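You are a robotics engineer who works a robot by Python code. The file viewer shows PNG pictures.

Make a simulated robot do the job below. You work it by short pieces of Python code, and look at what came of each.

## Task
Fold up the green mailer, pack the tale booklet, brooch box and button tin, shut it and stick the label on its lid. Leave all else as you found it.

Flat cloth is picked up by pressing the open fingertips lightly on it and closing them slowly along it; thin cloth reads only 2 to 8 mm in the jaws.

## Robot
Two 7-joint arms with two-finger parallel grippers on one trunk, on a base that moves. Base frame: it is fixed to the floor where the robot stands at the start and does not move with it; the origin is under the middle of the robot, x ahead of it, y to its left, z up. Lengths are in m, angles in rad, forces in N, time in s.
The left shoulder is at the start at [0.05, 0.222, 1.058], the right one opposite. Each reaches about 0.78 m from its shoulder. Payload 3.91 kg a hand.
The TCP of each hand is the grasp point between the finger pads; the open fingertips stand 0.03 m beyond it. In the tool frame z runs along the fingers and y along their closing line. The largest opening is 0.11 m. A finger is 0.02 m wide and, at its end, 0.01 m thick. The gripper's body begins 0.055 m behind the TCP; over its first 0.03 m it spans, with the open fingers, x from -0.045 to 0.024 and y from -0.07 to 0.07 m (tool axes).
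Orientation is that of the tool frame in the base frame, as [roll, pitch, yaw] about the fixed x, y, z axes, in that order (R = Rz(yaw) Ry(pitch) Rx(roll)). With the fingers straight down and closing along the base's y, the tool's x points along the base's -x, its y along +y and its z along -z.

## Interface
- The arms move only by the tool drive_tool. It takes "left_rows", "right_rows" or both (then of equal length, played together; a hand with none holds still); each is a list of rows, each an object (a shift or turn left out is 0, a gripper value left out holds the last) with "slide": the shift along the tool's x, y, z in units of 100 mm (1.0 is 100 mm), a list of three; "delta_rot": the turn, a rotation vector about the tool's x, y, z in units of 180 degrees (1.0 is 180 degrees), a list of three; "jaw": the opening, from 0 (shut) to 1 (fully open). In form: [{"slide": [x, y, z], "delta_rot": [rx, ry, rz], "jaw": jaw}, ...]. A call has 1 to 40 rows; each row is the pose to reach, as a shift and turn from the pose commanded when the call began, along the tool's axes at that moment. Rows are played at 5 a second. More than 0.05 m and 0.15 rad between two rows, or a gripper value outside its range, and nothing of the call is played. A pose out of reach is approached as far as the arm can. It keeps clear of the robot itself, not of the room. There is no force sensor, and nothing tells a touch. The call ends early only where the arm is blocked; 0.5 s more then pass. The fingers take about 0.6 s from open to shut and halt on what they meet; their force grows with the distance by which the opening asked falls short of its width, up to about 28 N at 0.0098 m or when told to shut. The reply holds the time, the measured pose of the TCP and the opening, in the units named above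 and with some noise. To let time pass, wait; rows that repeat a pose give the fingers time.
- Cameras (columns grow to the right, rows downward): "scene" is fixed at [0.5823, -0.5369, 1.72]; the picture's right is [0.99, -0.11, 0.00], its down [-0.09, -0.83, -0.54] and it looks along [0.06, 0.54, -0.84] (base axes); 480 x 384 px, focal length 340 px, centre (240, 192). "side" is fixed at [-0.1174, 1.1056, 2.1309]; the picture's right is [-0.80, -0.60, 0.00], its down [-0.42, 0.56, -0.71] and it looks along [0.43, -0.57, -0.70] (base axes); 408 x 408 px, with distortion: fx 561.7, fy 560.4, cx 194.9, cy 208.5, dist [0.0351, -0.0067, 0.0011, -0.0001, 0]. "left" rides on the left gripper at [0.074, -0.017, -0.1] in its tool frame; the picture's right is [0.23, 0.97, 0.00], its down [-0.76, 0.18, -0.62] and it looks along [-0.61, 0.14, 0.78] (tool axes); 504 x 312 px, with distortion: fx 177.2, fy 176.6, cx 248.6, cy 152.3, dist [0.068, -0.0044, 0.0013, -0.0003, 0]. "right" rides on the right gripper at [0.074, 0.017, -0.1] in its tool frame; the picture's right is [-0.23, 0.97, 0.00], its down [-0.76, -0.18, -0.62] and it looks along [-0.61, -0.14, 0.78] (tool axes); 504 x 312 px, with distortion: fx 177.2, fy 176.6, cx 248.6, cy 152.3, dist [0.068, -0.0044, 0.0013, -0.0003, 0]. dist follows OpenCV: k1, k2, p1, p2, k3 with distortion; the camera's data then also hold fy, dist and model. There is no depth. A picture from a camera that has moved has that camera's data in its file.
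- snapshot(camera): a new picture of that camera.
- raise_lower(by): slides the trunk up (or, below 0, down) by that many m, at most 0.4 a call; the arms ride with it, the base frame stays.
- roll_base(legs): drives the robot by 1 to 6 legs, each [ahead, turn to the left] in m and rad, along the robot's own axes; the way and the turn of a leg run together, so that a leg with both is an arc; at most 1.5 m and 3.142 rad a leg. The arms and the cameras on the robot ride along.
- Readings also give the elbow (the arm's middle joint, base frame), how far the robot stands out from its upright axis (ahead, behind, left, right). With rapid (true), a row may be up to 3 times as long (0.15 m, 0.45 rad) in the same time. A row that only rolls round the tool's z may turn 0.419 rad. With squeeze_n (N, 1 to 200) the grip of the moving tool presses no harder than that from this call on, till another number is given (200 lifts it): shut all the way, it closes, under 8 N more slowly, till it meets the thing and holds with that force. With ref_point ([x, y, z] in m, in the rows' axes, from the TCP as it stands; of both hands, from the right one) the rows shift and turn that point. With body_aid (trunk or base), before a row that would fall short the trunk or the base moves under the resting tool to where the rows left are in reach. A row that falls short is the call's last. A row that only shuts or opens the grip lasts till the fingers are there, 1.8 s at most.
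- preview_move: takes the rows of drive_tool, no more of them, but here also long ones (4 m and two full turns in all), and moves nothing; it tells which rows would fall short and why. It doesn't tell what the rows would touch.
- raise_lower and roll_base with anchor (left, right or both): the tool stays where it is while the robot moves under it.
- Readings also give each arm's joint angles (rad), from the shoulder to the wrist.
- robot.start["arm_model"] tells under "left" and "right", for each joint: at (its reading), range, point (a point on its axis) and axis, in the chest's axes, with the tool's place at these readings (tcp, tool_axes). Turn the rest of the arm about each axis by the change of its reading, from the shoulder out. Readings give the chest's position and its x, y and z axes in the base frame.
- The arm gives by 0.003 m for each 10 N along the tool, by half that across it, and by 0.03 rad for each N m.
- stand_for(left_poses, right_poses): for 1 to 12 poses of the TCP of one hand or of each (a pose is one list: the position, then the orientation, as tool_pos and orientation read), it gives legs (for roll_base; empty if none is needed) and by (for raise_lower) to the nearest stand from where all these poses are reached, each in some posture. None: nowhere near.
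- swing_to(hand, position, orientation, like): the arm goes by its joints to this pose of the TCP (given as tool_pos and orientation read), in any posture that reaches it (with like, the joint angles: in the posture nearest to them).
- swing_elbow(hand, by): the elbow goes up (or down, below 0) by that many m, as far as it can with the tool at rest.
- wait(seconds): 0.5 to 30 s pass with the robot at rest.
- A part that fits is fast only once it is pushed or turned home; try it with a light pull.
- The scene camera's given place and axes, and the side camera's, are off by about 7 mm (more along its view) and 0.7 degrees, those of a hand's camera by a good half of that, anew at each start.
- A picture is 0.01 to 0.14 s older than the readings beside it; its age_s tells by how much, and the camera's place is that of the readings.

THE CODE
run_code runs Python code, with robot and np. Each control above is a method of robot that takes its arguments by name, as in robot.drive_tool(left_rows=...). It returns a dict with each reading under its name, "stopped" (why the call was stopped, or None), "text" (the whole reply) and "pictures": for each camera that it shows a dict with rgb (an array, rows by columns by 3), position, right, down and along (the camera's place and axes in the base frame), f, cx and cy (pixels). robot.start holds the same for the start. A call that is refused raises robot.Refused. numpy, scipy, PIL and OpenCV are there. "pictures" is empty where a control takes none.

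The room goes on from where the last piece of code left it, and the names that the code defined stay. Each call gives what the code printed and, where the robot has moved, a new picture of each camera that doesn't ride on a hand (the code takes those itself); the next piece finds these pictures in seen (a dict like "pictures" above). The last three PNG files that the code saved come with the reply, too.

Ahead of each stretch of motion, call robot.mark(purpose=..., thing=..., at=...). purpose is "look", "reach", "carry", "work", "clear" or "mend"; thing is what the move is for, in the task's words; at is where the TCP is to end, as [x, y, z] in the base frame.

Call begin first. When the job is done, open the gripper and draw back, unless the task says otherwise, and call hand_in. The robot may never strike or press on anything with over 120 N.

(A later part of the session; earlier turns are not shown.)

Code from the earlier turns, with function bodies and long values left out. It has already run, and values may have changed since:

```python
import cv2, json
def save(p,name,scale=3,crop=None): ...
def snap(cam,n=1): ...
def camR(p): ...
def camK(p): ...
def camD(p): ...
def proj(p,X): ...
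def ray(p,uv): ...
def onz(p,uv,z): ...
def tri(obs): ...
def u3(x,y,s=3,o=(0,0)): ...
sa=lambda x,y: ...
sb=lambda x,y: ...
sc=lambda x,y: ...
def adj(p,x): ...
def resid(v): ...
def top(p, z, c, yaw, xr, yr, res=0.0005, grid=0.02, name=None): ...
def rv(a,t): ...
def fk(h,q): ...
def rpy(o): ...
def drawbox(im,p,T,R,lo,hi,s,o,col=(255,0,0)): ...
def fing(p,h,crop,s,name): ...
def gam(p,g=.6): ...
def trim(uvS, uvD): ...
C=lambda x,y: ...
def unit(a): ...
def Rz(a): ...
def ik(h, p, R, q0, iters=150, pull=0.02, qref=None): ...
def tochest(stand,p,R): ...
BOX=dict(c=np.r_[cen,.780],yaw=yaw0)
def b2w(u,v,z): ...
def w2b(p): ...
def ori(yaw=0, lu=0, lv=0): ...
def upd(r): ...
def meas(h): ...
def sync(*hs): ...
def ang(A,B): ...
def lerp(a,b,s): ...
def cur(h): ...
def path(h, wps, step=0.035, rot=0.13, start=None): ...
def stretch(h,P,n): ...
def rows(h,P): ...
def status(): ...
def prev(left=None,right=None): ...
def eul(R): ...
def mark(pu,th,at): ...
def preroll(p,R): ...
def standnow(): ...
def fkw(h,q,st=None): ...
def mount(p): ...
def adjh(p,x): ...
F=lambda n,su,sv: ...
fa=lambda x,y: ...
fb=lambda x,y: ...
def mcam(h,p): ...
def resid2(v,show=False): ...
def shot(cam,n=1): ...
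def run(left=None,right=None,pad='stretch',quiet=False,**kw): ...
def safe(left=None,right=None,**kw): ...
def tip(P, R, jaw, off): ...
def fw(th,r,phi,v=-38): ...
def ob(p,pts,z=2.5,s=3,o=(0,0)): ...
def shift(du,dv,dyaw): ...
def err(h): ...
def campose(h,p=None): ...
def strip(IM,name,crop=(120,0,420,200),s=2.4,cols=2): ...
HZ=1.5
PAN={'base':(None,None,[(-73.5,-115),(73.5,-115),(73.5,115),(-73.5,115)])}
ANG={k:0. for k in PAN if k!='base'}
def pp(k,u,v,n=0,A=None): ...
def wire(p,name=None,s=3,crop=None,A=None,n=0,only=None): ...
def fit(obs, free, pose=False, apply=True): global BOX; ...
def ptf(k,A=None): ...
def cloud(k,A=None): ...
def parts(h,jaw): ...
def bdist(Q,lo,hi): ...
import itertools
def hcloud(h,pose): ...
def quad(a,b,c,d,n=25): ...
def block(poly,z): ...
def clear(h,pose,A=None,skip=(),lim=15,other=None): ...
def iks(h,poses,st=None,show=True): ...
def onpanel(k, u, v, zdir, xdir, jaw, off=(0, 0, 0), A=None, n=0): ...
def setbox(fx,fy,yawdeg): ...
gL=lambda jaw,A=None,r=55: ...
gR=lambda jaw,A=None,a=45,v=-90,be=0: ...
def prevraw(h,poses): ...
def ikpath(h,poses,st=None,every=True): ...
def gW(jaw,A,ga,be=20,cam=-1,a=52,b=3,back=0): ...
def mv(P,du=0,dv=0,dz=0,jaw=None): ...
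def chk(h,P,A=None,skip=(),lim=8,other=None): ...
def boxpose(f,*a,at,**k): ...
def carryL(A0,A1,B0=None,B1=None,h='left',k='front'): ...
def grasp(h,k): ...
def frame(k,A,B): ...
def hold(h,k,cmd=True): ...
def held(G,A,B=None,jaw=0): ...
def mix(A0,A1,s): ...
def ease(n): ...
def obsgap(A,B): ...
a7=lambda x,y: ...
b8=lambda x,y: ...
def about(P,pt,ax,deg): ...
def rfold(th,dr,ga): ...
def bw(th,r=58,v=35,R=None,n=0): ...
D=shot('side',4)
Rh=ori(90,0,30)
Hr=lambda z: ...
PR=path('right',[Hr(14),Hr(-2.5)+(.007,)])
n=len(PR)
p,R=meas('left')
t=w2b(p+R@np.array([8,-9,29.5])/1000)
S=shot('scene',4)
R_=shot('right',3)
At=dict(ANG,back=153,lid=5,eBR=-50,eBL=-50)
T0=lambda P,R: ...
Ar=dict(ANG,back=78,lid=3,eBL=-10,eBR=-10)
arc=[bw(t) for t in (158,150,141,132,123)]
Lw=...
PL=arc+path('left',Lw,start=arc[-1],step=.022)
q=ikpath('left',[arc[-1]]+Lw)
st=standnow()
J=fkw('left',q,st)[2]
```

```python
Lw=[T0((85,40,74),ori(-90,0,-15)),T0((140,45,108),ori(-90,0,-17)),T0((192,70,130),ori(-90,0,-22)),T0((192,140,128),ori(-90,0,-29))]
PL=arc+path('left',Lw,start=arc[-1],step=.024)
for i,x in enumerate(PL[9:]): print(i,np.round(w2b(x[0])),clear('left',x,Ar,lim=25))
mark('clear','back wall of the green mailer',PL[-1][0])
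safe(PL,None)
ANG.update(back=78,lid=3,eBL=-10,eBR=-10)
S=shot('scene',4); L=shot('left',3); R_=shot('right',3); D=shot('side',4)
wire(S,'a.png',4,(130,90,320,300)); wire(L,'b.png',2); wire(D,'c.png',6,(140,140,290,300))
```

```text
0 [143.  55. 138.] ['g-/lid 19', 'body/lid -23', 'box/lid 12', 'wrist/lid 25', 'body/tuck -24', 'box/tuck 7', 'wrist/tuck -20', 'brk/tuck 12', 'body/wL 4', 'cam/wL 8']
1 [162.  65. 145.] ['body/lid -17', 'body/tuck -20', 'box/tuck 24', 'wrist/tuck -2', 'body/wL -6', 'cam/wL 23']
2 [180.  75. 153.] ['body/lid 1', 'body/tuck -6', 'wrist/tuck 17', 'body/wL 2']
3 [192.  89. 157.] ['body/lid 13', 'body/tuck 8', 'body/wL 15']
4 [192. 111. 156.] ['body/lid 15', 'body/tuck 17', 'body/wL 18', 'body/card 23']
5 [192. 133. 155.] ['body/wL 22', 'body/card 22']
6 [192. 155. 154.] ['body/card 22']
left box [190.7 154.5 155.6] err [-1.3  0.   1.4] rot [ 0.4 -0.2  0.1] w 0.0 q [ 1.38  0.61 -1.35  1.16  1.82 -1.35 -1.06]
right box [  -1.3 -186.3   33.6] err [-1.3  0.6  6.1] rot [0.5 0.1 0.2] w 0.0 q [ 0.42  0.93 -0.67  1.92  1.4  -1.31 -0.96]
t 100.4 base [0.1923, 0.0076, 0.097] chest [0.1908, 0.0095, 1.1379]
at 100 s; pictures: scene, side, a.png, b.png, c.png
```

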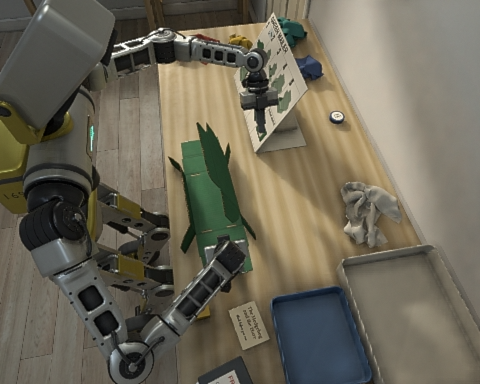

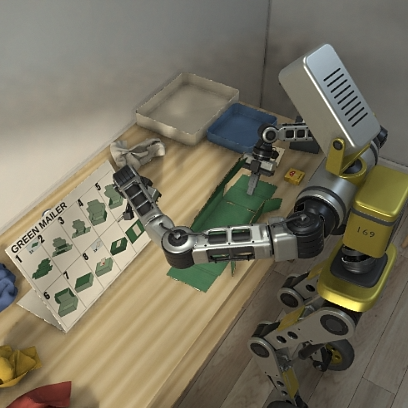

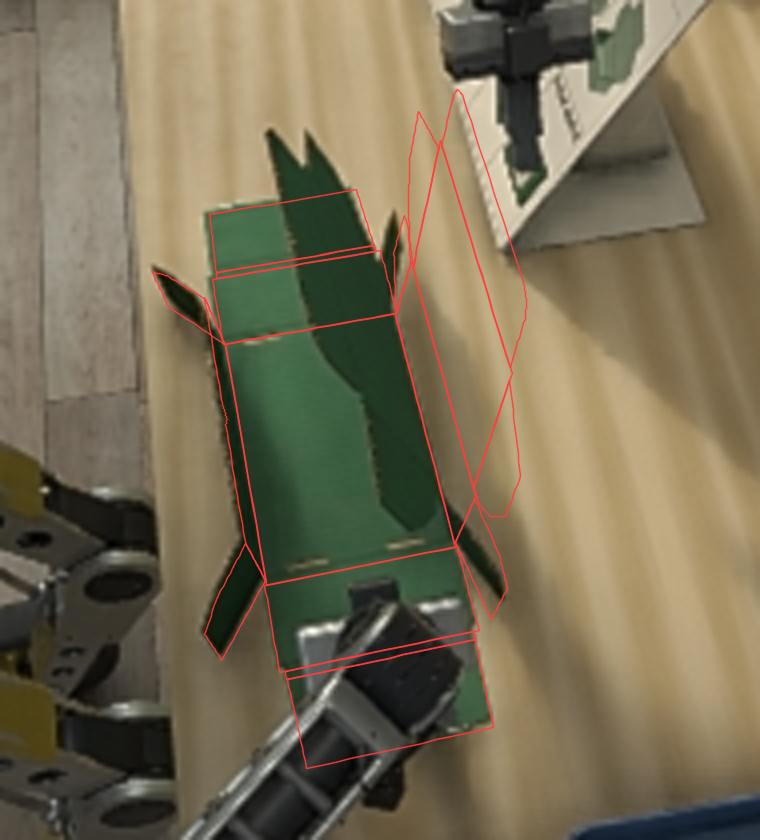

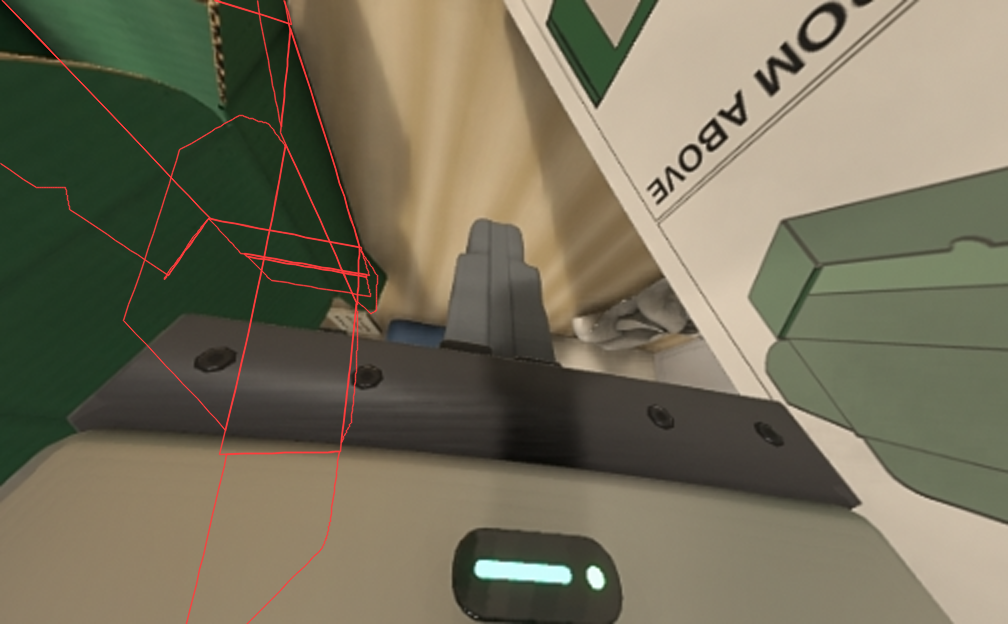

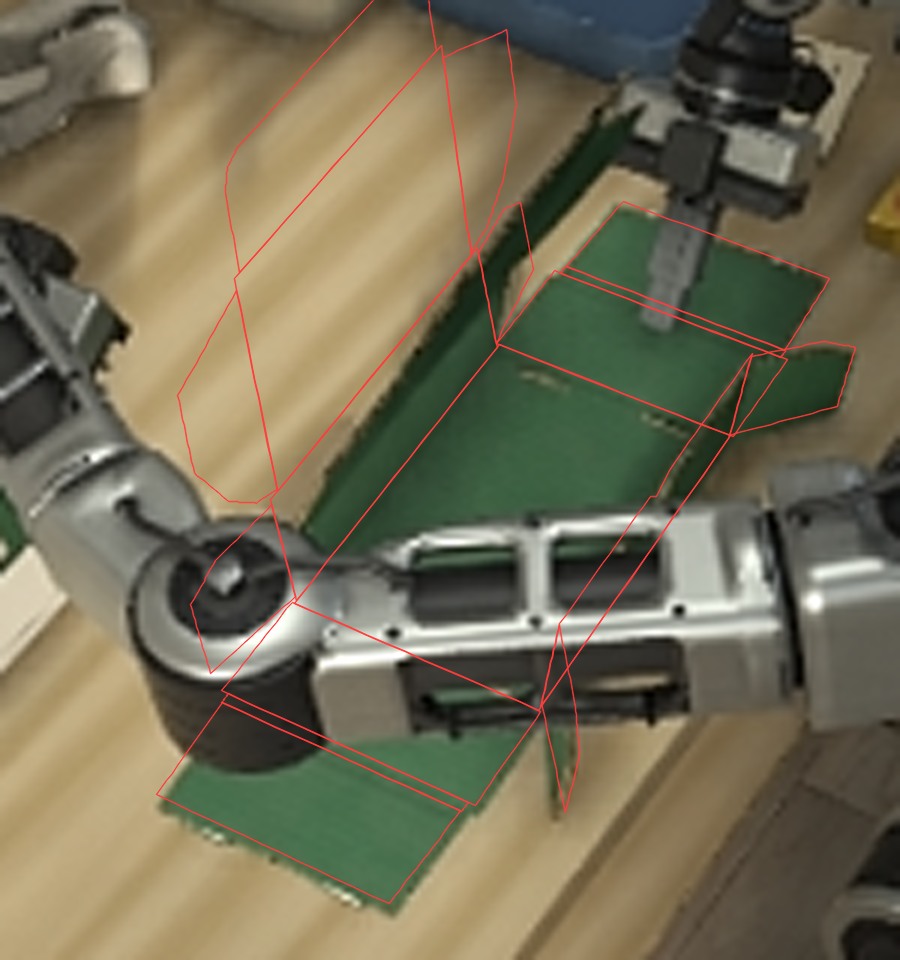

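```python
save(S,'a.png',8,(160,110,270,280))
save(L,'b.png',3,(0,0,300,200))
save(R_,'c.png',2)
```

```text
at 100 s; pictures: a.png, b.png, c.png
```

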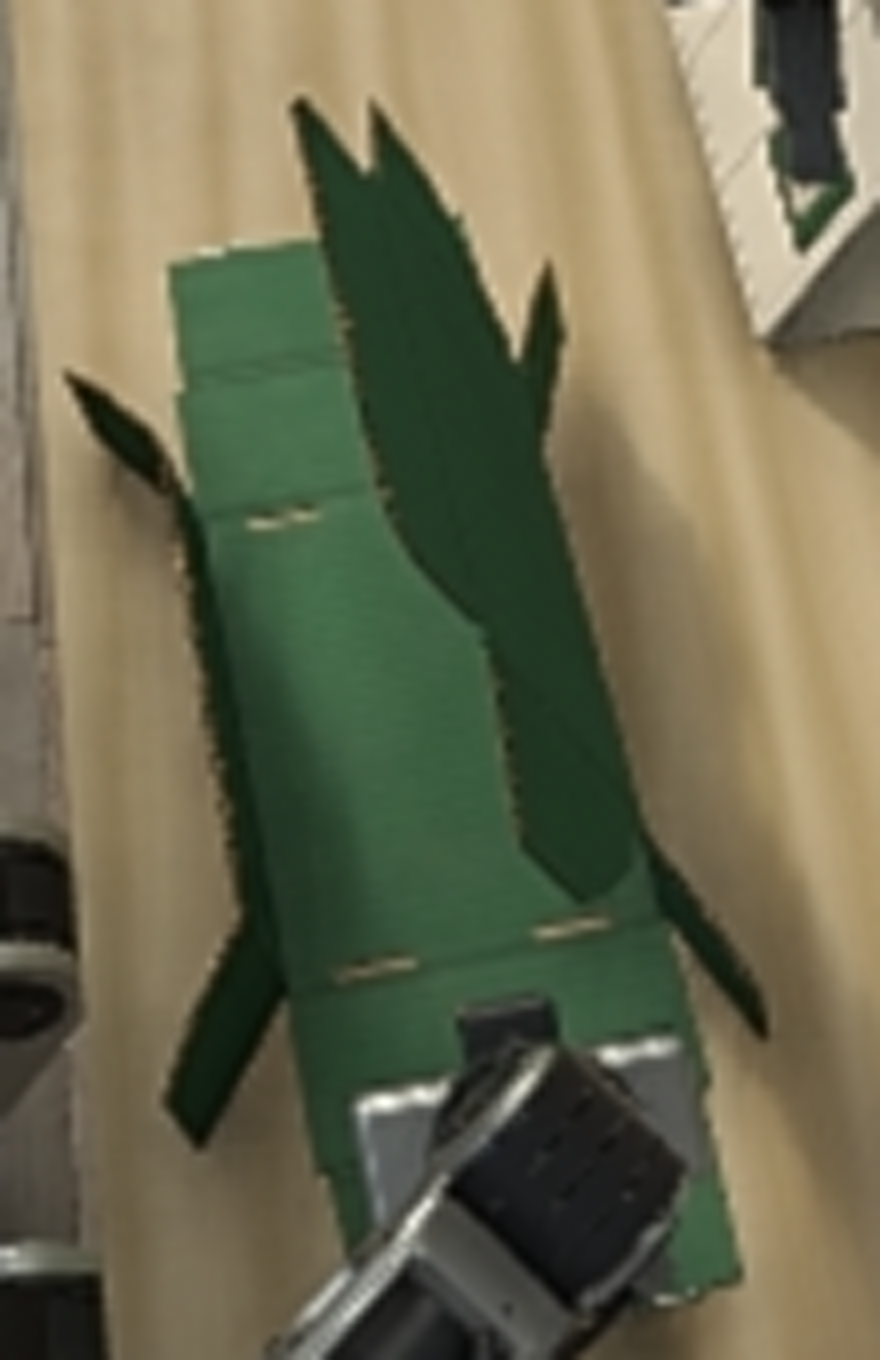

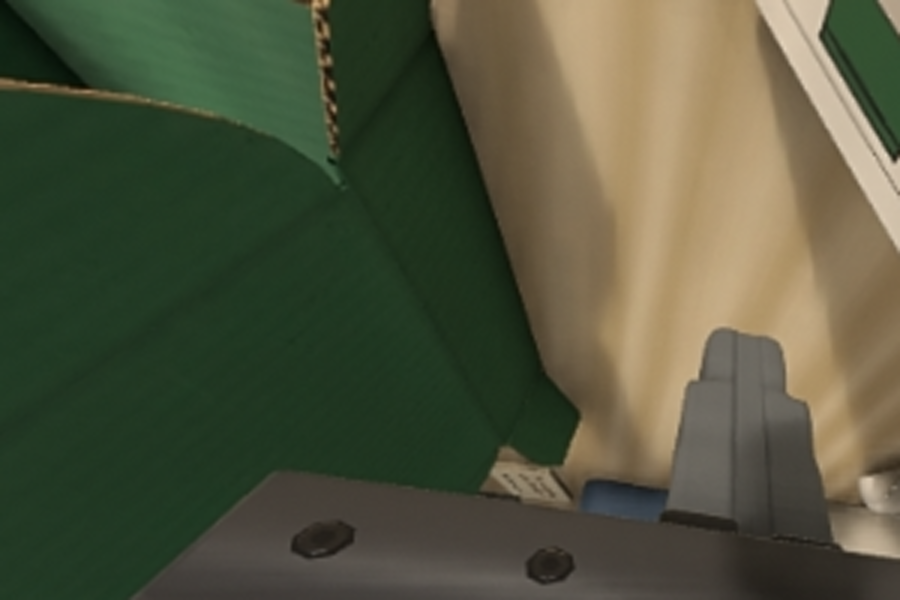

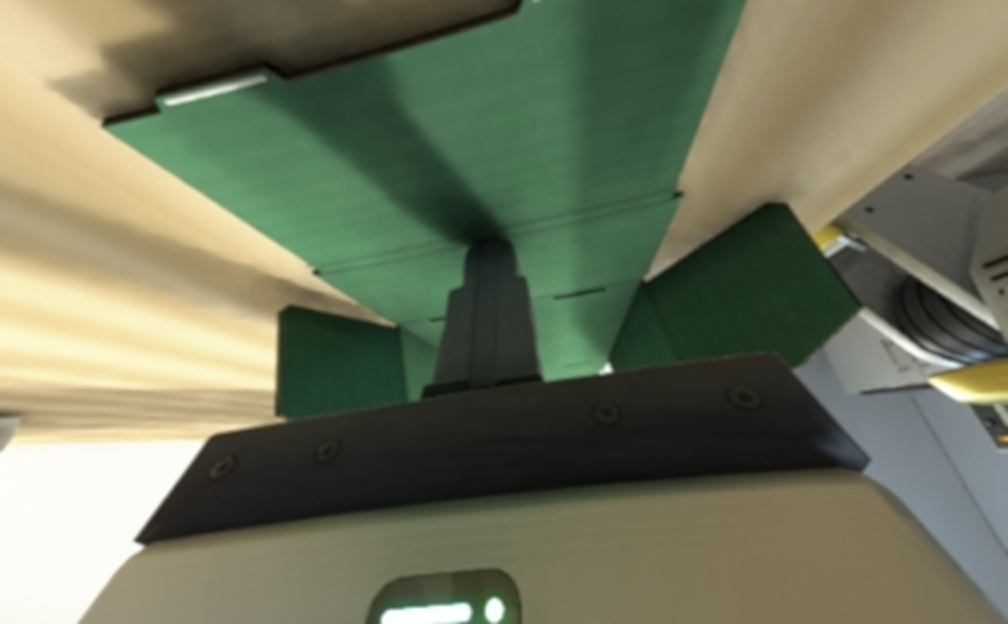

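```python
s8=lambda x,y:u3(x,y,8,(160,110))
l3=lambda x,y:u3(x,y,3,(0,0)); r2=lambda x,y:u3(x,y,2,(0,0))
obs=[(S,s8(372,98),'wL',(260,165.5)),(S,s8(368,175),'lid',(289,103)),(S,s8(484,628),'lid',(289,-103)),(S,s8(525,852),'wR',(260,-165.5)),(S,s8(592,903),'wR',(209.4,-166)),
(S,s8(345,340),'tuck',(354,-83),(354,83)),(S,s8(548,258),'eBL',(126.6,181)),(S,s8(767,1040),'eBR',(77,-181)),
(L,l3(342,186),'back',(145.5,107)),(L,l3(503,445),'back',(145.5,-107)),(L,l3(435,30),'base',(73.5,114)),(L,l3(581,417),'eBR',(77,-181)),(L,l3(563,463),'eBR',(126.6,-181)),
(R_,r2(285,306),'eBR',(77,-181)),(R_,r2(778,202),'eFR',(-77,-181)),(R_,r2(860,306),'eFR',(-126.6,-181)),
(R_,r2(103,123),'inR',(67.7,-261.2)),(R_,r2(316,272),'sideR',(75,-186.3)),(R_,r2(682,194),'sideR',(-75,-186.3)),(R_,r2(580,292),'base',(-39,-108.8)),
(S,s8(168,266),'inL',(-67.7,261.2)),(S,s8(740,1283),'inR',(67.7,-261.2)),(S,s8(283,520),'base',(-39,108.8)),(S,s8(376,969),'base',(-39,-108.8)),(S,s8(572,928),'base',(39,-108.8)),
(S,s8(65,372),'eFL',(-126.6,181)),(S,s8(200,1147),'eFR',(-77,-181)),(S,s8(165,1103),'eFR',(-126.6,-181)),(S,s8(243,905),'front',(-144,-112.5))]
ANG.update(back=95,lid=12)
fit(obs,['back','lid','tuck','wL','wR','eBL','eBR','eFL','eFR','front'],pose=True)
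wire(S,'a.png',8,(160,110,270,280)); wire(L,'b.png',2); wire(R_,'c.png',2)
print(BOX)
```

```text
{'back': np.float64(94.9), 'lid': np.float64(17.8), 'tuck': np.float64(0.3), 'wL': np.float64(2.5), 'wR': np.float64(9.8), 'eBL': np.float64(-16.5), 'eBR': np.float64(-20.9), 'eFL': np.float64(-35.4), 'eFR': np.float64(-39.5), 'front': np.float64(81.6)} pose [0.05 5.19 0.01] res [ 0.3  0.5  0.6 -0.1 -0.5  1.1  0.2 -0.9 -0.5 -0.1 -0.   0.   0.1  0.1  0.7  0.5 -1.  -1.   0.9 -2.3 -3.1 -1.3 -0.6 -1.6  1.4 -2.9 -2.1 -0.5 -1.6
 -0.   1.2  1.1 -2.3 -1.8  0.2 -0.4  1.3 -1.4  0.3  1.1 -0.7  0.5 -0.3  1.  -0.6  0.2 -0.4  0.6 -0.3 -0.  -0.  -0.5 -0.2 -1.  -0.9 -0.2  0.9]
{'c': array([0.5618, 0.0483, 0.7798]), 'yaw': np.float64(0.1147987161173217)}
at 100 s; pictures: a.png, b.png, c.png
```

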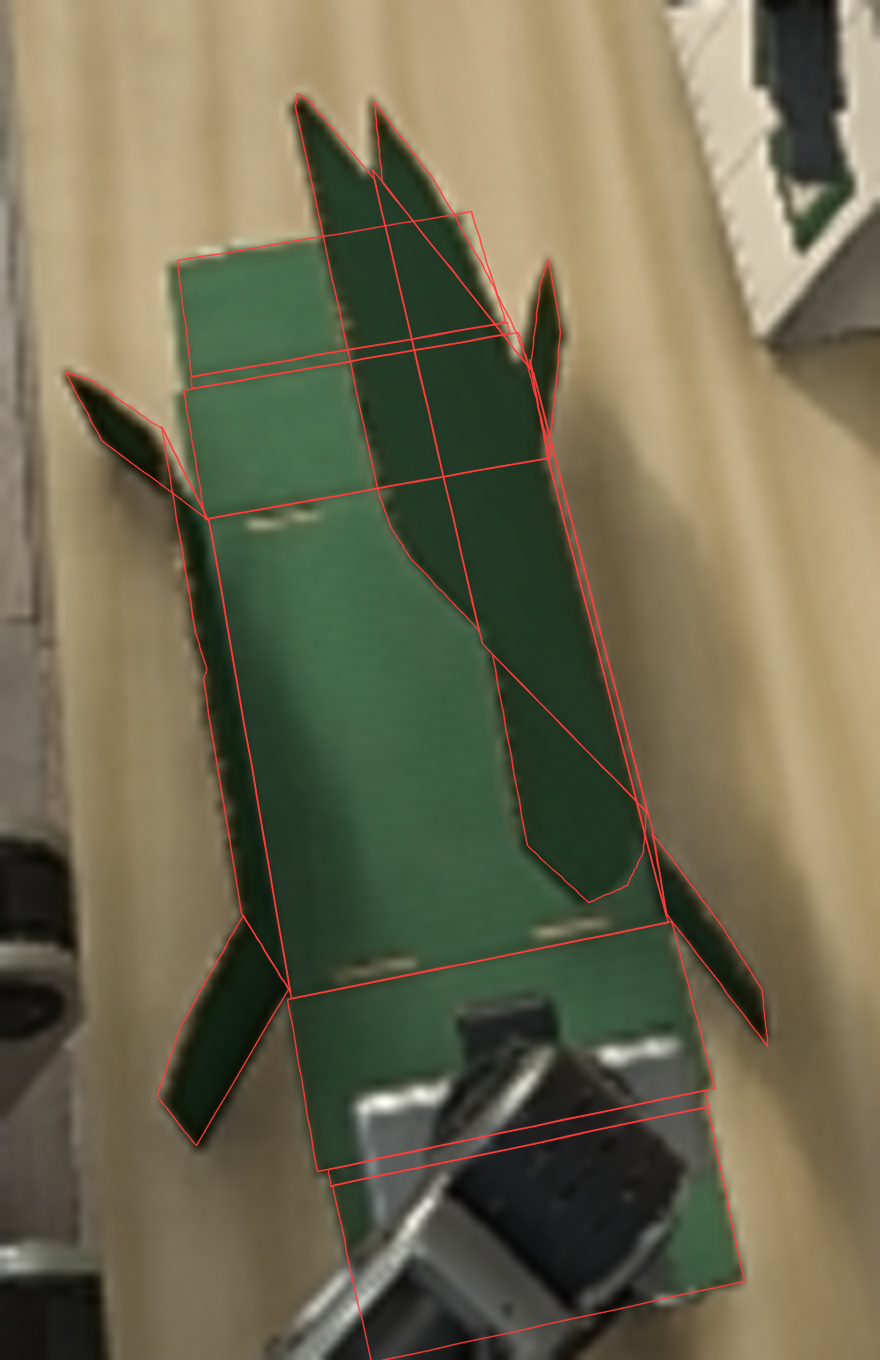

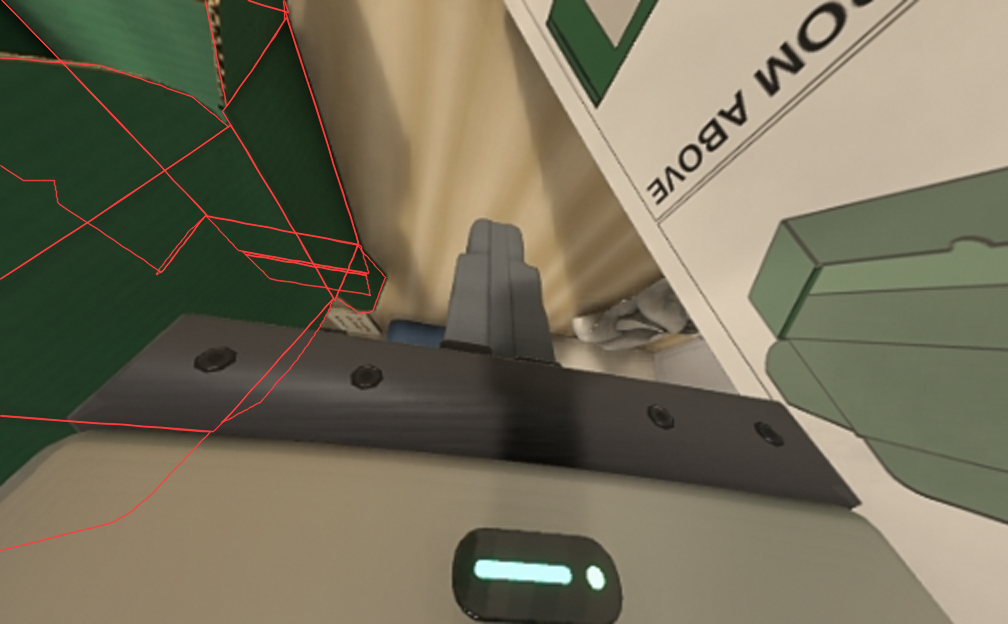

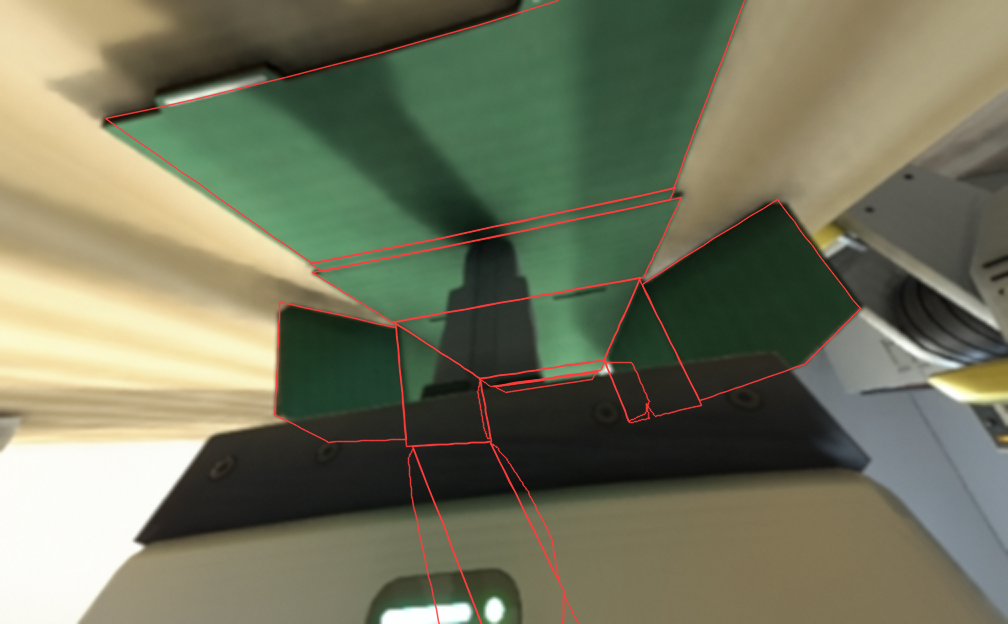

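```python
CORN=np.array(list(itertools.product((-8.5,8.5),(-8.5,8.5),(29.7,))))
def press(u,v,z,R,jaw=0):
    # closed fingertip centred over (u,v), its lowest corner at height z
    P=tip((u,v,0),R,jaw,(0,0,30)); zz=w2b(P[0]+CORN/1000@R.T)[:,2].min(); return mv(P,dz=z-zz)
def fpts(jaw):
    w=jaw*55; out=[]
    for sg in (1,-1):
        for z in np.arange(-55,30.1,2.5):
            t=10 if z>-5 else 16; c=1.5 if z>28 else 0
            for x in (-10+c+.7,0,10-c-.7):
                for y in (w,w+t-c-.7): out.append((x,sg*y,z))
    return np.array(out)
def touch(k,u,v,R,A,side=-1,jaw=0,off=(0,0,30),gap=0):
    # fingertip over panel point (u,v), moved along the normal till the fingers just touch the panel's face
    P=tip(pp(k,u,v,0,A),R,jaw,off); t,Rk=frame(k,A,BOX)
    Q=(P[0]+fpts(jaw)/1000@R.T-t)@Rk*1000; poly=np.float32(PAN[k][2])
    ins=np.array([cv2.pointPolygonTest(poly,(float(a),float(b)),True)>-1 for a,b,c in Q])
    if jaw>0: ins&=np.sign(fpts(jaw)[:,1])==np.sign(off[1])
    n=(Q[ins,2]-HZ)*side; d=1.5+gap-n.min()
    return (P[0]+Rk[:,2]*side*d/1000,R,jaw)
Rw=[press(0,-178,28,ori(90,4,30)),press(5,-150,45,ori(90,22,27)),press(15,-60,42,ori(90,24,22)),press(24,-12,18,ori(90,20,20))]
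PR=path('right',Rw,step=.03)+path('right',[press(24,-10,-2.5,ori(90,19,20))+(.008,)],start=Rw[-1])
for i,x in enumerate(PR): print(i,np.round(w2b(x[0])),clear('right',x,ANG,skip=('base','sideR','stripR','inR'),lim=12))
Hin=lambda lu:press(24,-10,-2.5,ori(90,lu,20))
for lu in (10,6,3,0):
    print(lu,[ (th,clear('right',Hin(lu),dict(ANG,back=th,lid=17.8-(95-th)/3.6),skip=('base',),lim=2)) for th in (85,80,76)])
q=ikpath('right',Rw+[Hin(3)])
```

```text
0 [  -2. -193.   56.] []
1 [  -4. -183.   65.] []
2 [  -5. -171.   71.] []
3 [  -5. -155.   76.] ['body/wR 2']
4 [  -3. -127.   75.] ['body/wR -12']
5 [ -0. -99.  74.] ['body/lid 2', 'body/wR -8']
6 [  3. -71.  74.] ['body/lid -6', 'body/tuck 5', 'body/wR -5']
7 [  8. -46.  62.] ['body/front 10', 'body/lid -10', 'body/wR -5']
8 [ 14. -22.  50.] ['body/lid -13', 'wrist/lid 8', 'wrist/tuck 6']
9 [ 14. -21.  43.] ['body/front 11', 'body/lid -11', 'wrist/lid 9', 'wrist/tuck 7', 'table 10']
10 [ 14. -20.  36.] ['body/front 9', 'body/lid -9', 'wrist/lid 11', 'wrist/tuck 8', 'table 3']
11 [ 14. -20.  29.] ['body/front 7', 'body/lid -8', 'wrist/lid 12', 'wrist/tuck 9', 'table -4']
10 [(85, ['body/lid -1', 'table -4']), (80, ['table -4']), (76, ['table -4'])]
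6 [(85, ['body/lid -9', 'table -3']), (80, ['table -3']), (76, ['table -3'])]
3 [(85, ['body/lid -14', 'wrist/lid -0', 'wrist/tuck -5', 'wrist/wR 0', 'table -3']), (80, ['body/lid -3', 'table -3']), (76, ['table -3'])]
0 [(85, ['body/back -1', 'body/lid -20', 'wrist/lid -11', 'wrist/tuck -16', 'wrist/wR -11', 'table -3']), (80, ['body/back -0', 'body/lid -10', 'table -3']), (76, ['body/back 0', 'body/lid -1', 'table -3'])]
right [  -2. -193.   58.] [ 0.43  0.99 -0.67  2.02  1.39 -1.26 -0.88] err 0.000 elbow [ 0.37 -0.44  0.99]
right [  -6. -163.   76.] [ 0.35  1.01 -0.71  2.28  0.93 -1.11 -0.52] err 0.000 elbow [ 0.36 -0.44  0.99]
right [  3. -70.  74.] [ 0.56  0.65 -0.97  2.23  0.61 -1.4  -0.31] err 0.000 elbow [ 0.42 -0.36  0.93]
right [ 14. -22.  50.] [ 0.67  0.48 -1.11  2.05  0.62 -1.42 -0.27] err 0.000 elbow [ 0.45 -0.31  0.93]
right [ 22. -20.  29.] [ 0.81  0.46 -1.16  1.8   1.02 -1.38 -0.43] err 0.000 elbow [ 0.48 -0.3   0.95]
at 100 s; pictures: none, as the robot has not moved
```

```python
Rw=[press(-4,-180,26,ori(90,5,30)),press(-10,-165,48,ori(90,26,27)),press(-8,-70,44,ori(90,27,22)),press(6,-18,24,ori(90,22,20)),press(13,-11,10,ori(90,19,20))]
Hin=lambda lu:press(14,-10,-2.5,ori(90,lu,20))
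PR=path('right',Rw+[Hin(18)+(.007,)],step=.03)
for i,x in enumerate(PR): print(i,np.round(w2b(x[0])),clear('right',x,ANG,skip=('base','sideR','stripR','inR'),lim=10))
for lu in (3,0,-2,-4):
    print(lu,[ (th,clear('right',Hin(lu),dict(ANG,back=th,lid=17.8-(95-th)/3.6),skip=('base',),lim=2)) for th in (85,80,76)])
AH=dict(ANG,back=80,lid=13.5)
def earR(h,e,back=True):
    sg=1 if h=='left' else -1
    if back: yaw=np.interp(e,[40,165],[-90,-60])*sg; lu=np.interp(e,[30,160],[0,20]); lv=-sg*np.interp(e,[40,160],[33,22])
    return ori(yaw,lu,lv)
def earB(h,e,A,s=50,hh=17,gap=0):
    k='eBL' if h=='left' else 'eBR'; sg=1 if h=='left' else -1
    return touch(k,73.5+hh,sg*(112.5+s),earR(h,e),dict(A,**{k:e}),gap=gap)
for e in (-17,0,20,40,60,80,100,120,140,155,165):
    x=earB('left',e,AH); print(e,np.round(w2b(x[0]+x[1][:,2]*.03)),clear('left',x,dict(AH,eBL=e),skip=('eBL',),lim=14,other=Hin(-1)))
```

```text
0 [  -6. -195.   55.] []
1 [ -12. -189.   64.] []
2 [ -17. -183.   71.] []
3 [ -23. -177.   79.] []
4 [ -23. -150.   78.] ['body/wR 6']
5 [ -22. -121.   77.] []
6 [-22. -93.  76.] []
7 [-17. -66.  70.] []
8 [ -9. -40.  60.] ['body/front 7', 'body/lid 7']
9 [  2. -22.  44.] ['body/front 0', 'body/lid -2']
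10 [  4. -20.  36.] ['body/front 1', 'body/lid -3', 'table 3']
11 [  5. -20.  29.] ['body/front -0', 'body/lid -2', 'table -4']
3 [(85, ['body/lid -6', 'table -3']), (80, ['table -3']), (76, ['table -3'])]
0 [(85, ['body/back -1', 'body/lid -11', 'wrist/lid -1', 'wrist/tuck -7', 'wrist/wR -2', 'table -3']), (80, ['body/lid 0', 'table -3']), (76, ['table -3'])]
-2 [(85, ['body/back -1', 'body/lid -14', 'wrist/lid -9', 'wrist/tuck -15', 'wrist/wR -9', 'table -3']), (80, ['body/back 1', 'body/lid -4', 'table -3']), (76, ['table -3'])]
-4 [(85, ['body/back -3', 'body/lid -18', 'wrist/lid -18', 'wrist/tuck -21', 'wrist/wR -16', 'table -3']), (80, ['body/back -2', 'body/lid -8', 'wrist/tuck -0', 'table -3']), (76, ['body/lid 1', 'table -3'])]
-17 [119. 152.  11.] ['table 5']
0 [100. 163.  14.] ['table 9']
20 [ 76. 165.  18.] ['f+/sideL 12', 'f-/sideL 12', 'table 13']
40 [ 55. 160.  22.] ['box/wL 14']
60 [ 40. 149.  25.] []
80 [ 30. 133.  26.] ['body/wL 11']
100 [ 26. 113.  27.] ['body/wL 1']
120 [30. 95. 27.] ['body/wL 3']
140 [37. 81. 25.] ['body/wL 2']
155 [46. 72. 24.] ['body/lid 12', 'body/wL -0']
165 [53. 67. 22.] ['f+/back 13', 'body/lid 7', 'body/wL -4']
at 100 s; pictures: none, as the robot has not moved
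```

```python
def earR(h,e,back=True):
    sg=1 if h=='left' else -1
    yaw=np.interp(e,[40,165],[-90,-55])*sg; lu=np.interp(e,[-20,30,110,160],[3,5,19,29]); lv=-sg*np.interp(e,[40,160],[34,24])
    return ori(yaw,lu,lv)
EL=[earB('left',e,AH) for e in (-17,0,20,40,60,80,100,120,140,155,165)]
for e,x in zip((-17,0,20,40,60,80,100,120,140,155,165),EL):
    print(e,np.round(w2b(x[0]+x[1][:,2]*.03)),clear('left',x,dict(AH,eBL=e),skip=('eBL',),lim=14,other=Hin(0)))
E0=earB('left',-17,AH,s=48,hh=22,gap=12)
Lw=[T0((160,158,80),ori(-90,2,-33)),E0]
PL=path('left',Lw,step=.018)
for i,x in enumerate(PL): print(i,np.round(w2b(x[0]+x[1][:,2]*.03)),clear('left',x,AH,lim=22))
q=ikpath('left',Lw+EL[::2])
```

```text
-17 [122. 151.  10.] ['table 4']
0 [103. 162.  14.] ['table 7']
20 [ 78. 166.  18.] ['f+/sideL 11', 'f-/sideL 11', 'table 12']
40 [ 55. 160.  22.] []
60 [ 40. 149.  25.] []
80 [ 30. 133.  26.] []
100 [ 26. 114.  27.] ['body/wL 12']
120 [30. 94. 26.] []
140 [38. 80. 25.] []
155 [47. 71. 23.] ['body/wL 13']
165 [55. 67. 22.] ['f-/base 14', 'f+/back 12', 'body/wL 9']
0 [183. 141. 115.] []
1 [175. 147. 102.] []
2 [166. 153.  89.] []
3 [158. 157.  76.] ['body/wL 19']
4 [152. 154.  60.] ['body/wL 14']
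5 [145. 151.  45.] ['body/wL 14']
6 [139. 149.  29.] ['g-/eBL 19', 'body/wL 20', 'body/card 21']
7 [132. 146.  14.] ['f-/eBL 21', 'g-/eBL 12', 'body/card 19', 'table 7']
left [159. 174. 105.] [ 1.2   0.77 -1.28  1.34  1.8  -1.21 -1.1 ] err 0.000 elbow [0.41 0.45 1.06]
left [130. 162.  38.] [ 1.02  0.78 -1.27  1.42  1.71 -1.06 -1.1 ] err 0.000 elbow [0.39 0.45 1.03]
left [121. 167.  35.] [ 1.    0.81 -1.26  1.46  1.7  -1.05 -1.1 ] err 0.000 elbow [0.38 0.46 1.02]
left [ 76. 183.  43.] [ 0.92  0.98 -1.23  1.7   1.66 -0.99 -1.01] err 0.000 elbow [0.34 0.49 1.03]
left [ 35. 165.  50.] [ 0.87  1.07 -1.26  1.97  1.4  -0.87 -0.63] err 0.000 elbow [0.32 0.5  1.04]
left [ 17. 127.  52.] [ 0.82  1.   -1.26  2.14  0.99 -0.92 -0.06] err 0.000 elbow [0.33 0.49 1.02]
left [26. 92. 49.] [ 0.75  0.84 -1.24  2.16  0.66 -1.06  0.33] err 0.000 elbow [0.35 0.46 0.99]
left [40. 77. 46.] [ 0.72  0.76 -1.22  2.12  0.53 -1.12  0.48] err 0.000 elbow [0.36 0.44 0.97]
at 100 s; pictures: none, as the robot has not moved
```

```python
PR=path('right',Rw+[Hin(18)+(.007,)],step=.03)+[Hin(l) for l in (14,9,4,0)]
E0=earB('left',-17,AH,s=48,hh=27,gap=12)
PL=path('left',[Lw[0],E0],step=.018)
mark('reach','floor and back left ear of the green mailer',E0[0])
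safe(PL,PR)
ANG.update(back=80,lid=13.5)
S=shot('scene',4); L=shot('left',3); R_=shot('right',3); D=shot('side',4)
wire(S,'a.png',6,(150,90,300,290)); wire(L,'b.png',2); wire(R_,'c.png',2)
```

```text
left box [129.6 162.9  43.9] err [-0.5  0.1  0.4] rot [ 0.4 -0.2  0.3] w 0.0 q [ 1.1   0.81 -1.37  1.44  1.76 -1.01 -1.09]
right box [ 13.4 -21.3  35.5] err [-0.6 -1.   7.2] rot [ 0.1  0.2 -0. ] w 0.0 q [ 0.61  0.34 -0.88  1.81  0.91 -1.62 -0.56]
t 104.0 base [0.1923, 0.0076, 0.097] chest [0.1913, 0.009, 1.136]
at 104 s; pictures: scene, side, a.png, b.png, c.png
```

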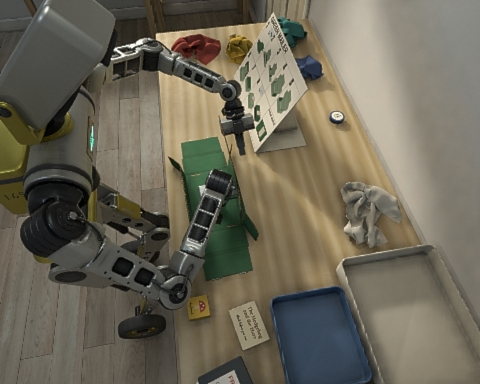

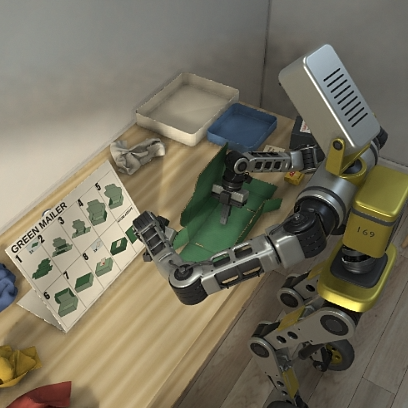

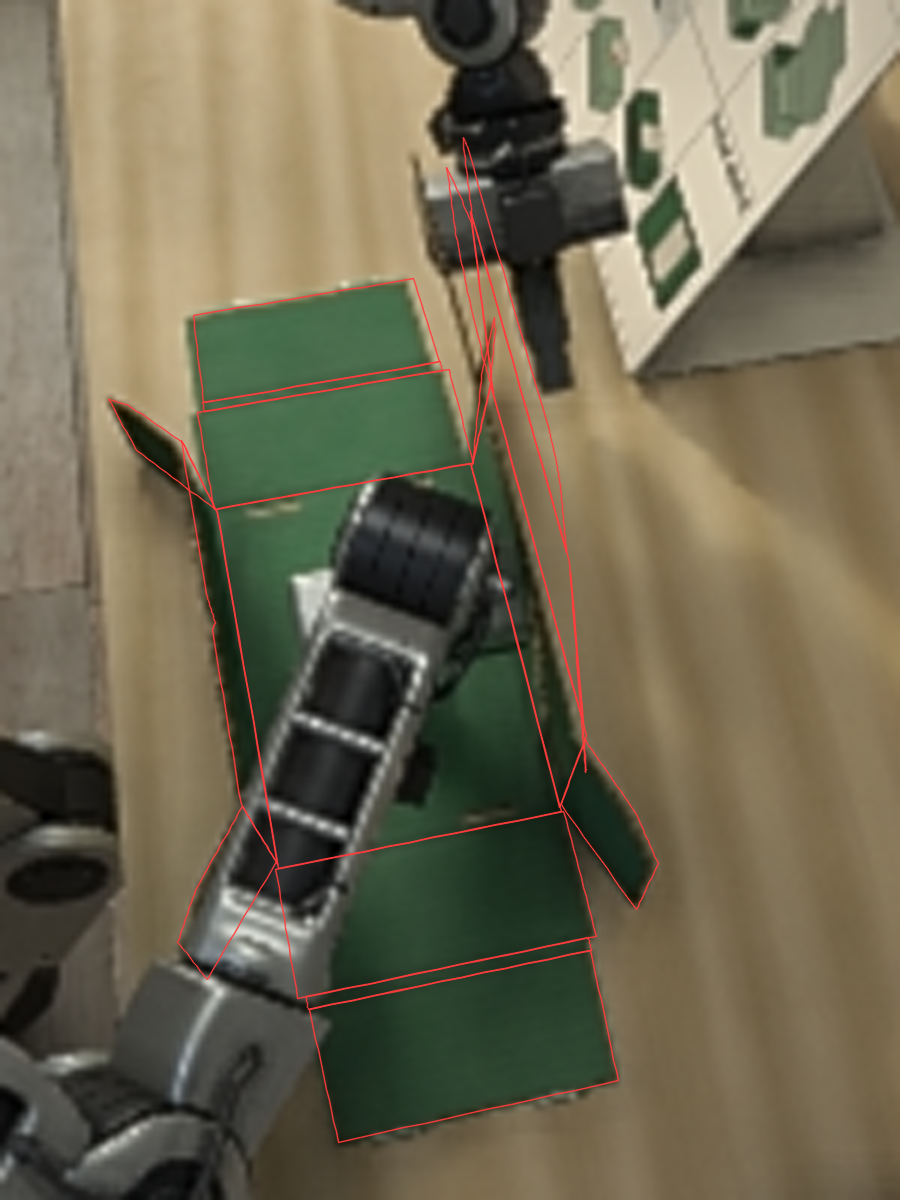

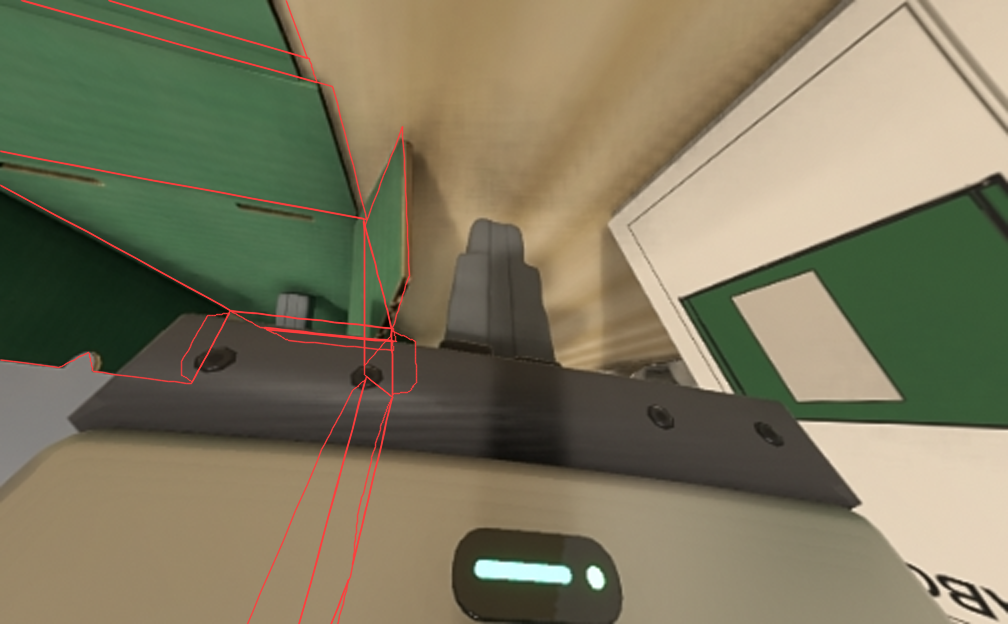

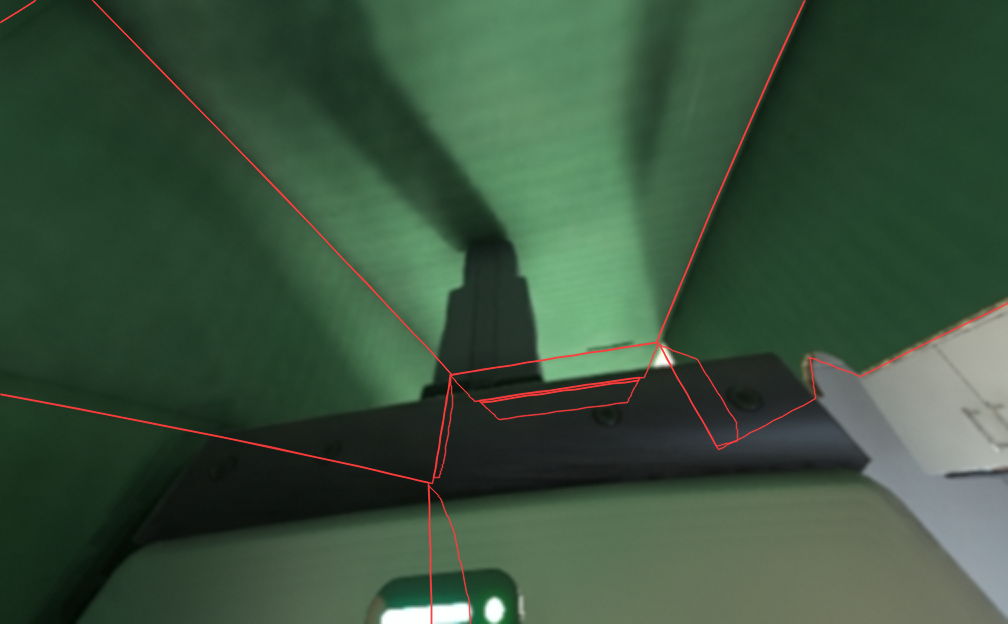

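```python
CardL=L
s6=lambda x,y:u3(x,y,6,(150,90))
fit([(S,s6(545,690),'tuck',(354,-83),(354,83)),(S,s6(470,350),'tuck',(354,-83),(354,83)),(S,s6(583,745),'back',(145.5,-112.5)),(L,u3(410,142,2),'eBL',(77,181)),(L,u3(409,278,2),'eBL',(126.6,181))],['back','lid','eBL'])
AH=dict(ANG)
es=np.r_[-15,np.linspace(0,160,13)]
PL=[earB('left',e,AH,hh=np.interp(e,[-20,40],[27,16])) for e in es]
PL=path('left',[x+(.016,) for x in PL])
print(len(PL)); chk('left',PL,AH,skip=('eBL',),lim=7,other=[cur('right')])
mark('work','back left ear of the green mailer',PL[-1][0])
safe(PL,None)
ANG.update(eBL=160)
S=shot('scene',2); L=shot('left',2); R_=shot('right',2)
wire(S,'a.png',6,(150,90,300,290)); wire(L,'b.png',2); wire(R_,'c.png',2)
```

```text
{'back': np.float64(84.2), 'lid': np.float64(15.0), 'eBL': np.float64(-19.8)} pose [] res [-1.2  1.3 -1.3 -1.4  1.8 -3.9 -0.5  1.7]
13
left 9 ['body/wL 6']
left 12 ['body/wL 6']
left box [32.8 79.7 43.8] err [-1.7  0.1 -0.2] rot [ 0.1 -0.2  0.3] w 0.0 q [ 0.83  0.79 -1.36  2.14  0.51 -1.08  0.56]
right box [ 13.4 -21.3  35.5] err [-0.6 -1.   7.2] rot [0.1 0.1 0.1] w 0.0 q [ 0.61  0.34 -0.88  1.81  0.91 -1.62 -0.56]
t 107.6 base [0.1923, 0.0076, 0.097] chest [0.1901, 0.0092, 1.1381]
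at 108 s; pictures: scene, side, a.png, b.png, c.png
```

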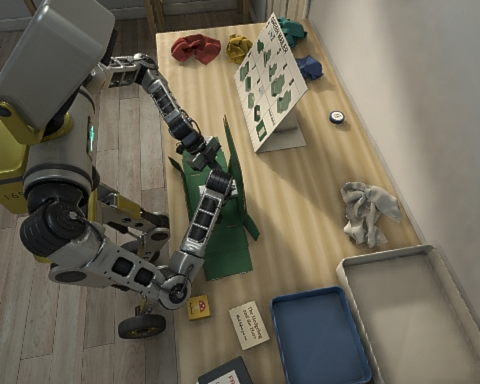

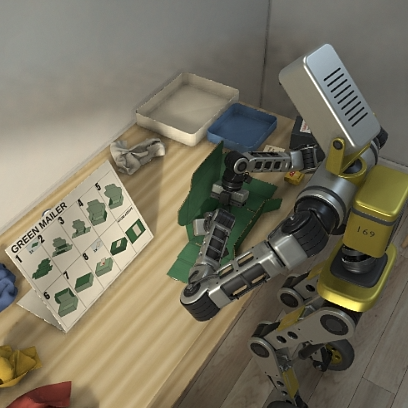

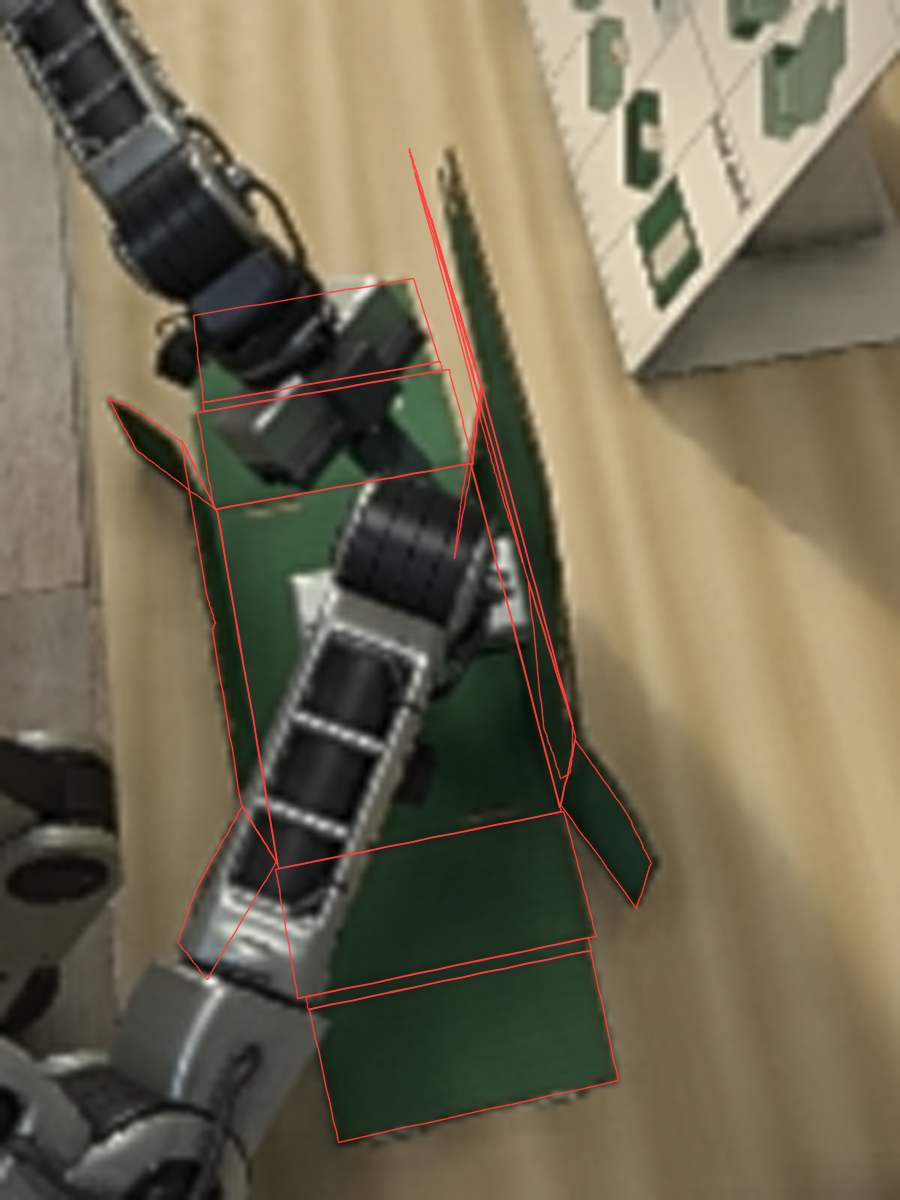

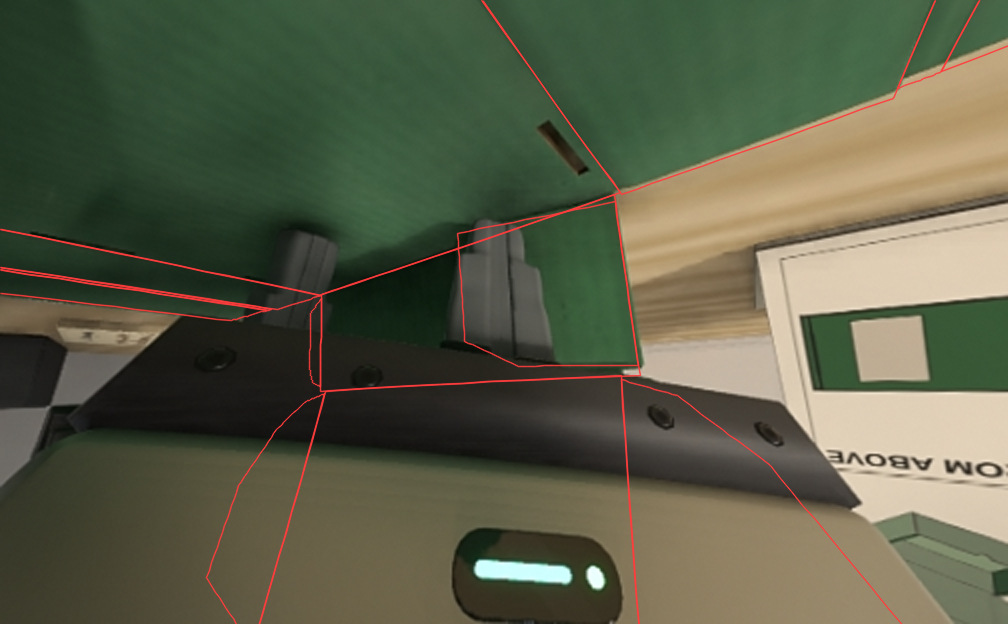

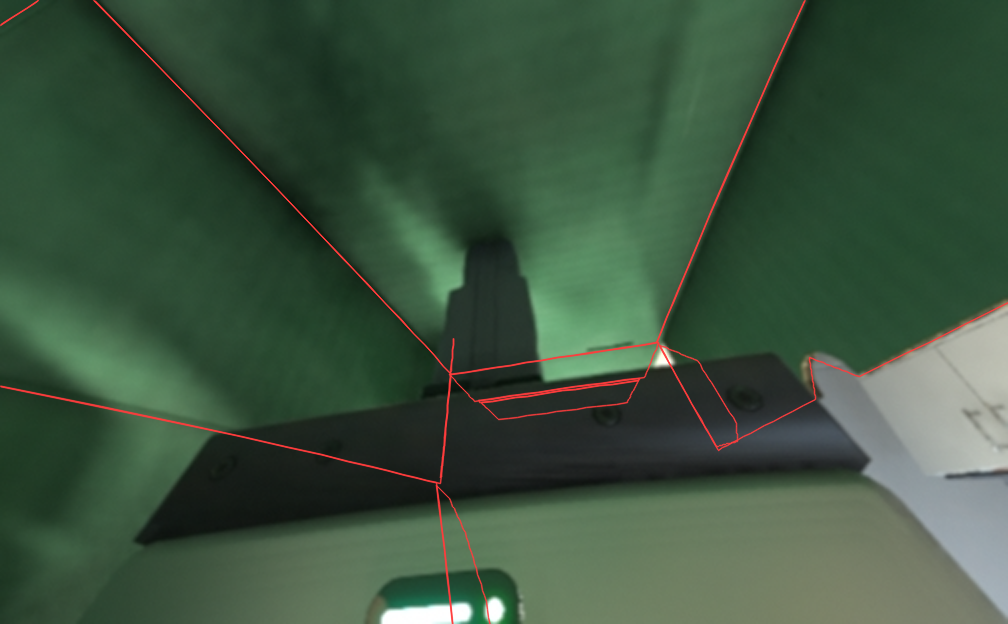

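```python
Rc=cur('left')[1]
es=[148,132,115,98,82,68]
Rs=[ori(np.interp(i,[0,5],[-57,-45]),np.interp(i,[0,5],[28,17]),-24) for i in range(6)]
PL=[touch('eBL',73.5+18,112.5+52,R,dict(AH,eBL=e)) for e,R in zip(es,Rs)]
chk('left',PL,AH,skip=('eBL',),lim=7,other=[cur('right')])
mark('clear','back left ear of the green mailer',PL[-1][0])
safe(PL,None)
ANG.update(eBL=85,back=84,lid=12)
S=shot('scene',2); L=shot('left',2); D=shot('side',3)
wire(S,'a.png',6,(150,90,300,290)); wire(L,'b.png',2); wire(D,'c.png',7,(160,130,290,290))
```

```text
left box [ 24.1 155.8  48.1] err [ 0.9  0.7 -1.9] rot [ 0.1 -0.2  0.2] w 0.0 q [ 0.89  1.05 -1.32  2.12  1.01 -0.94  0.39]
right box [ 13.4 -21.2  35.5] err [-0.6 -0.9  7.2] rot [0.1 0.1 0.1] w 0.0 q [ 0.61  0.34 -0.88  1.81  0.9  -1.62 -0.57]
t 109.3 base [0.1923, 0.0076, 0.097] chest [0.1913, 0.0095, 1.1397]
at 109 s; pictures: scene, side, a.png, b.png, c.png
```

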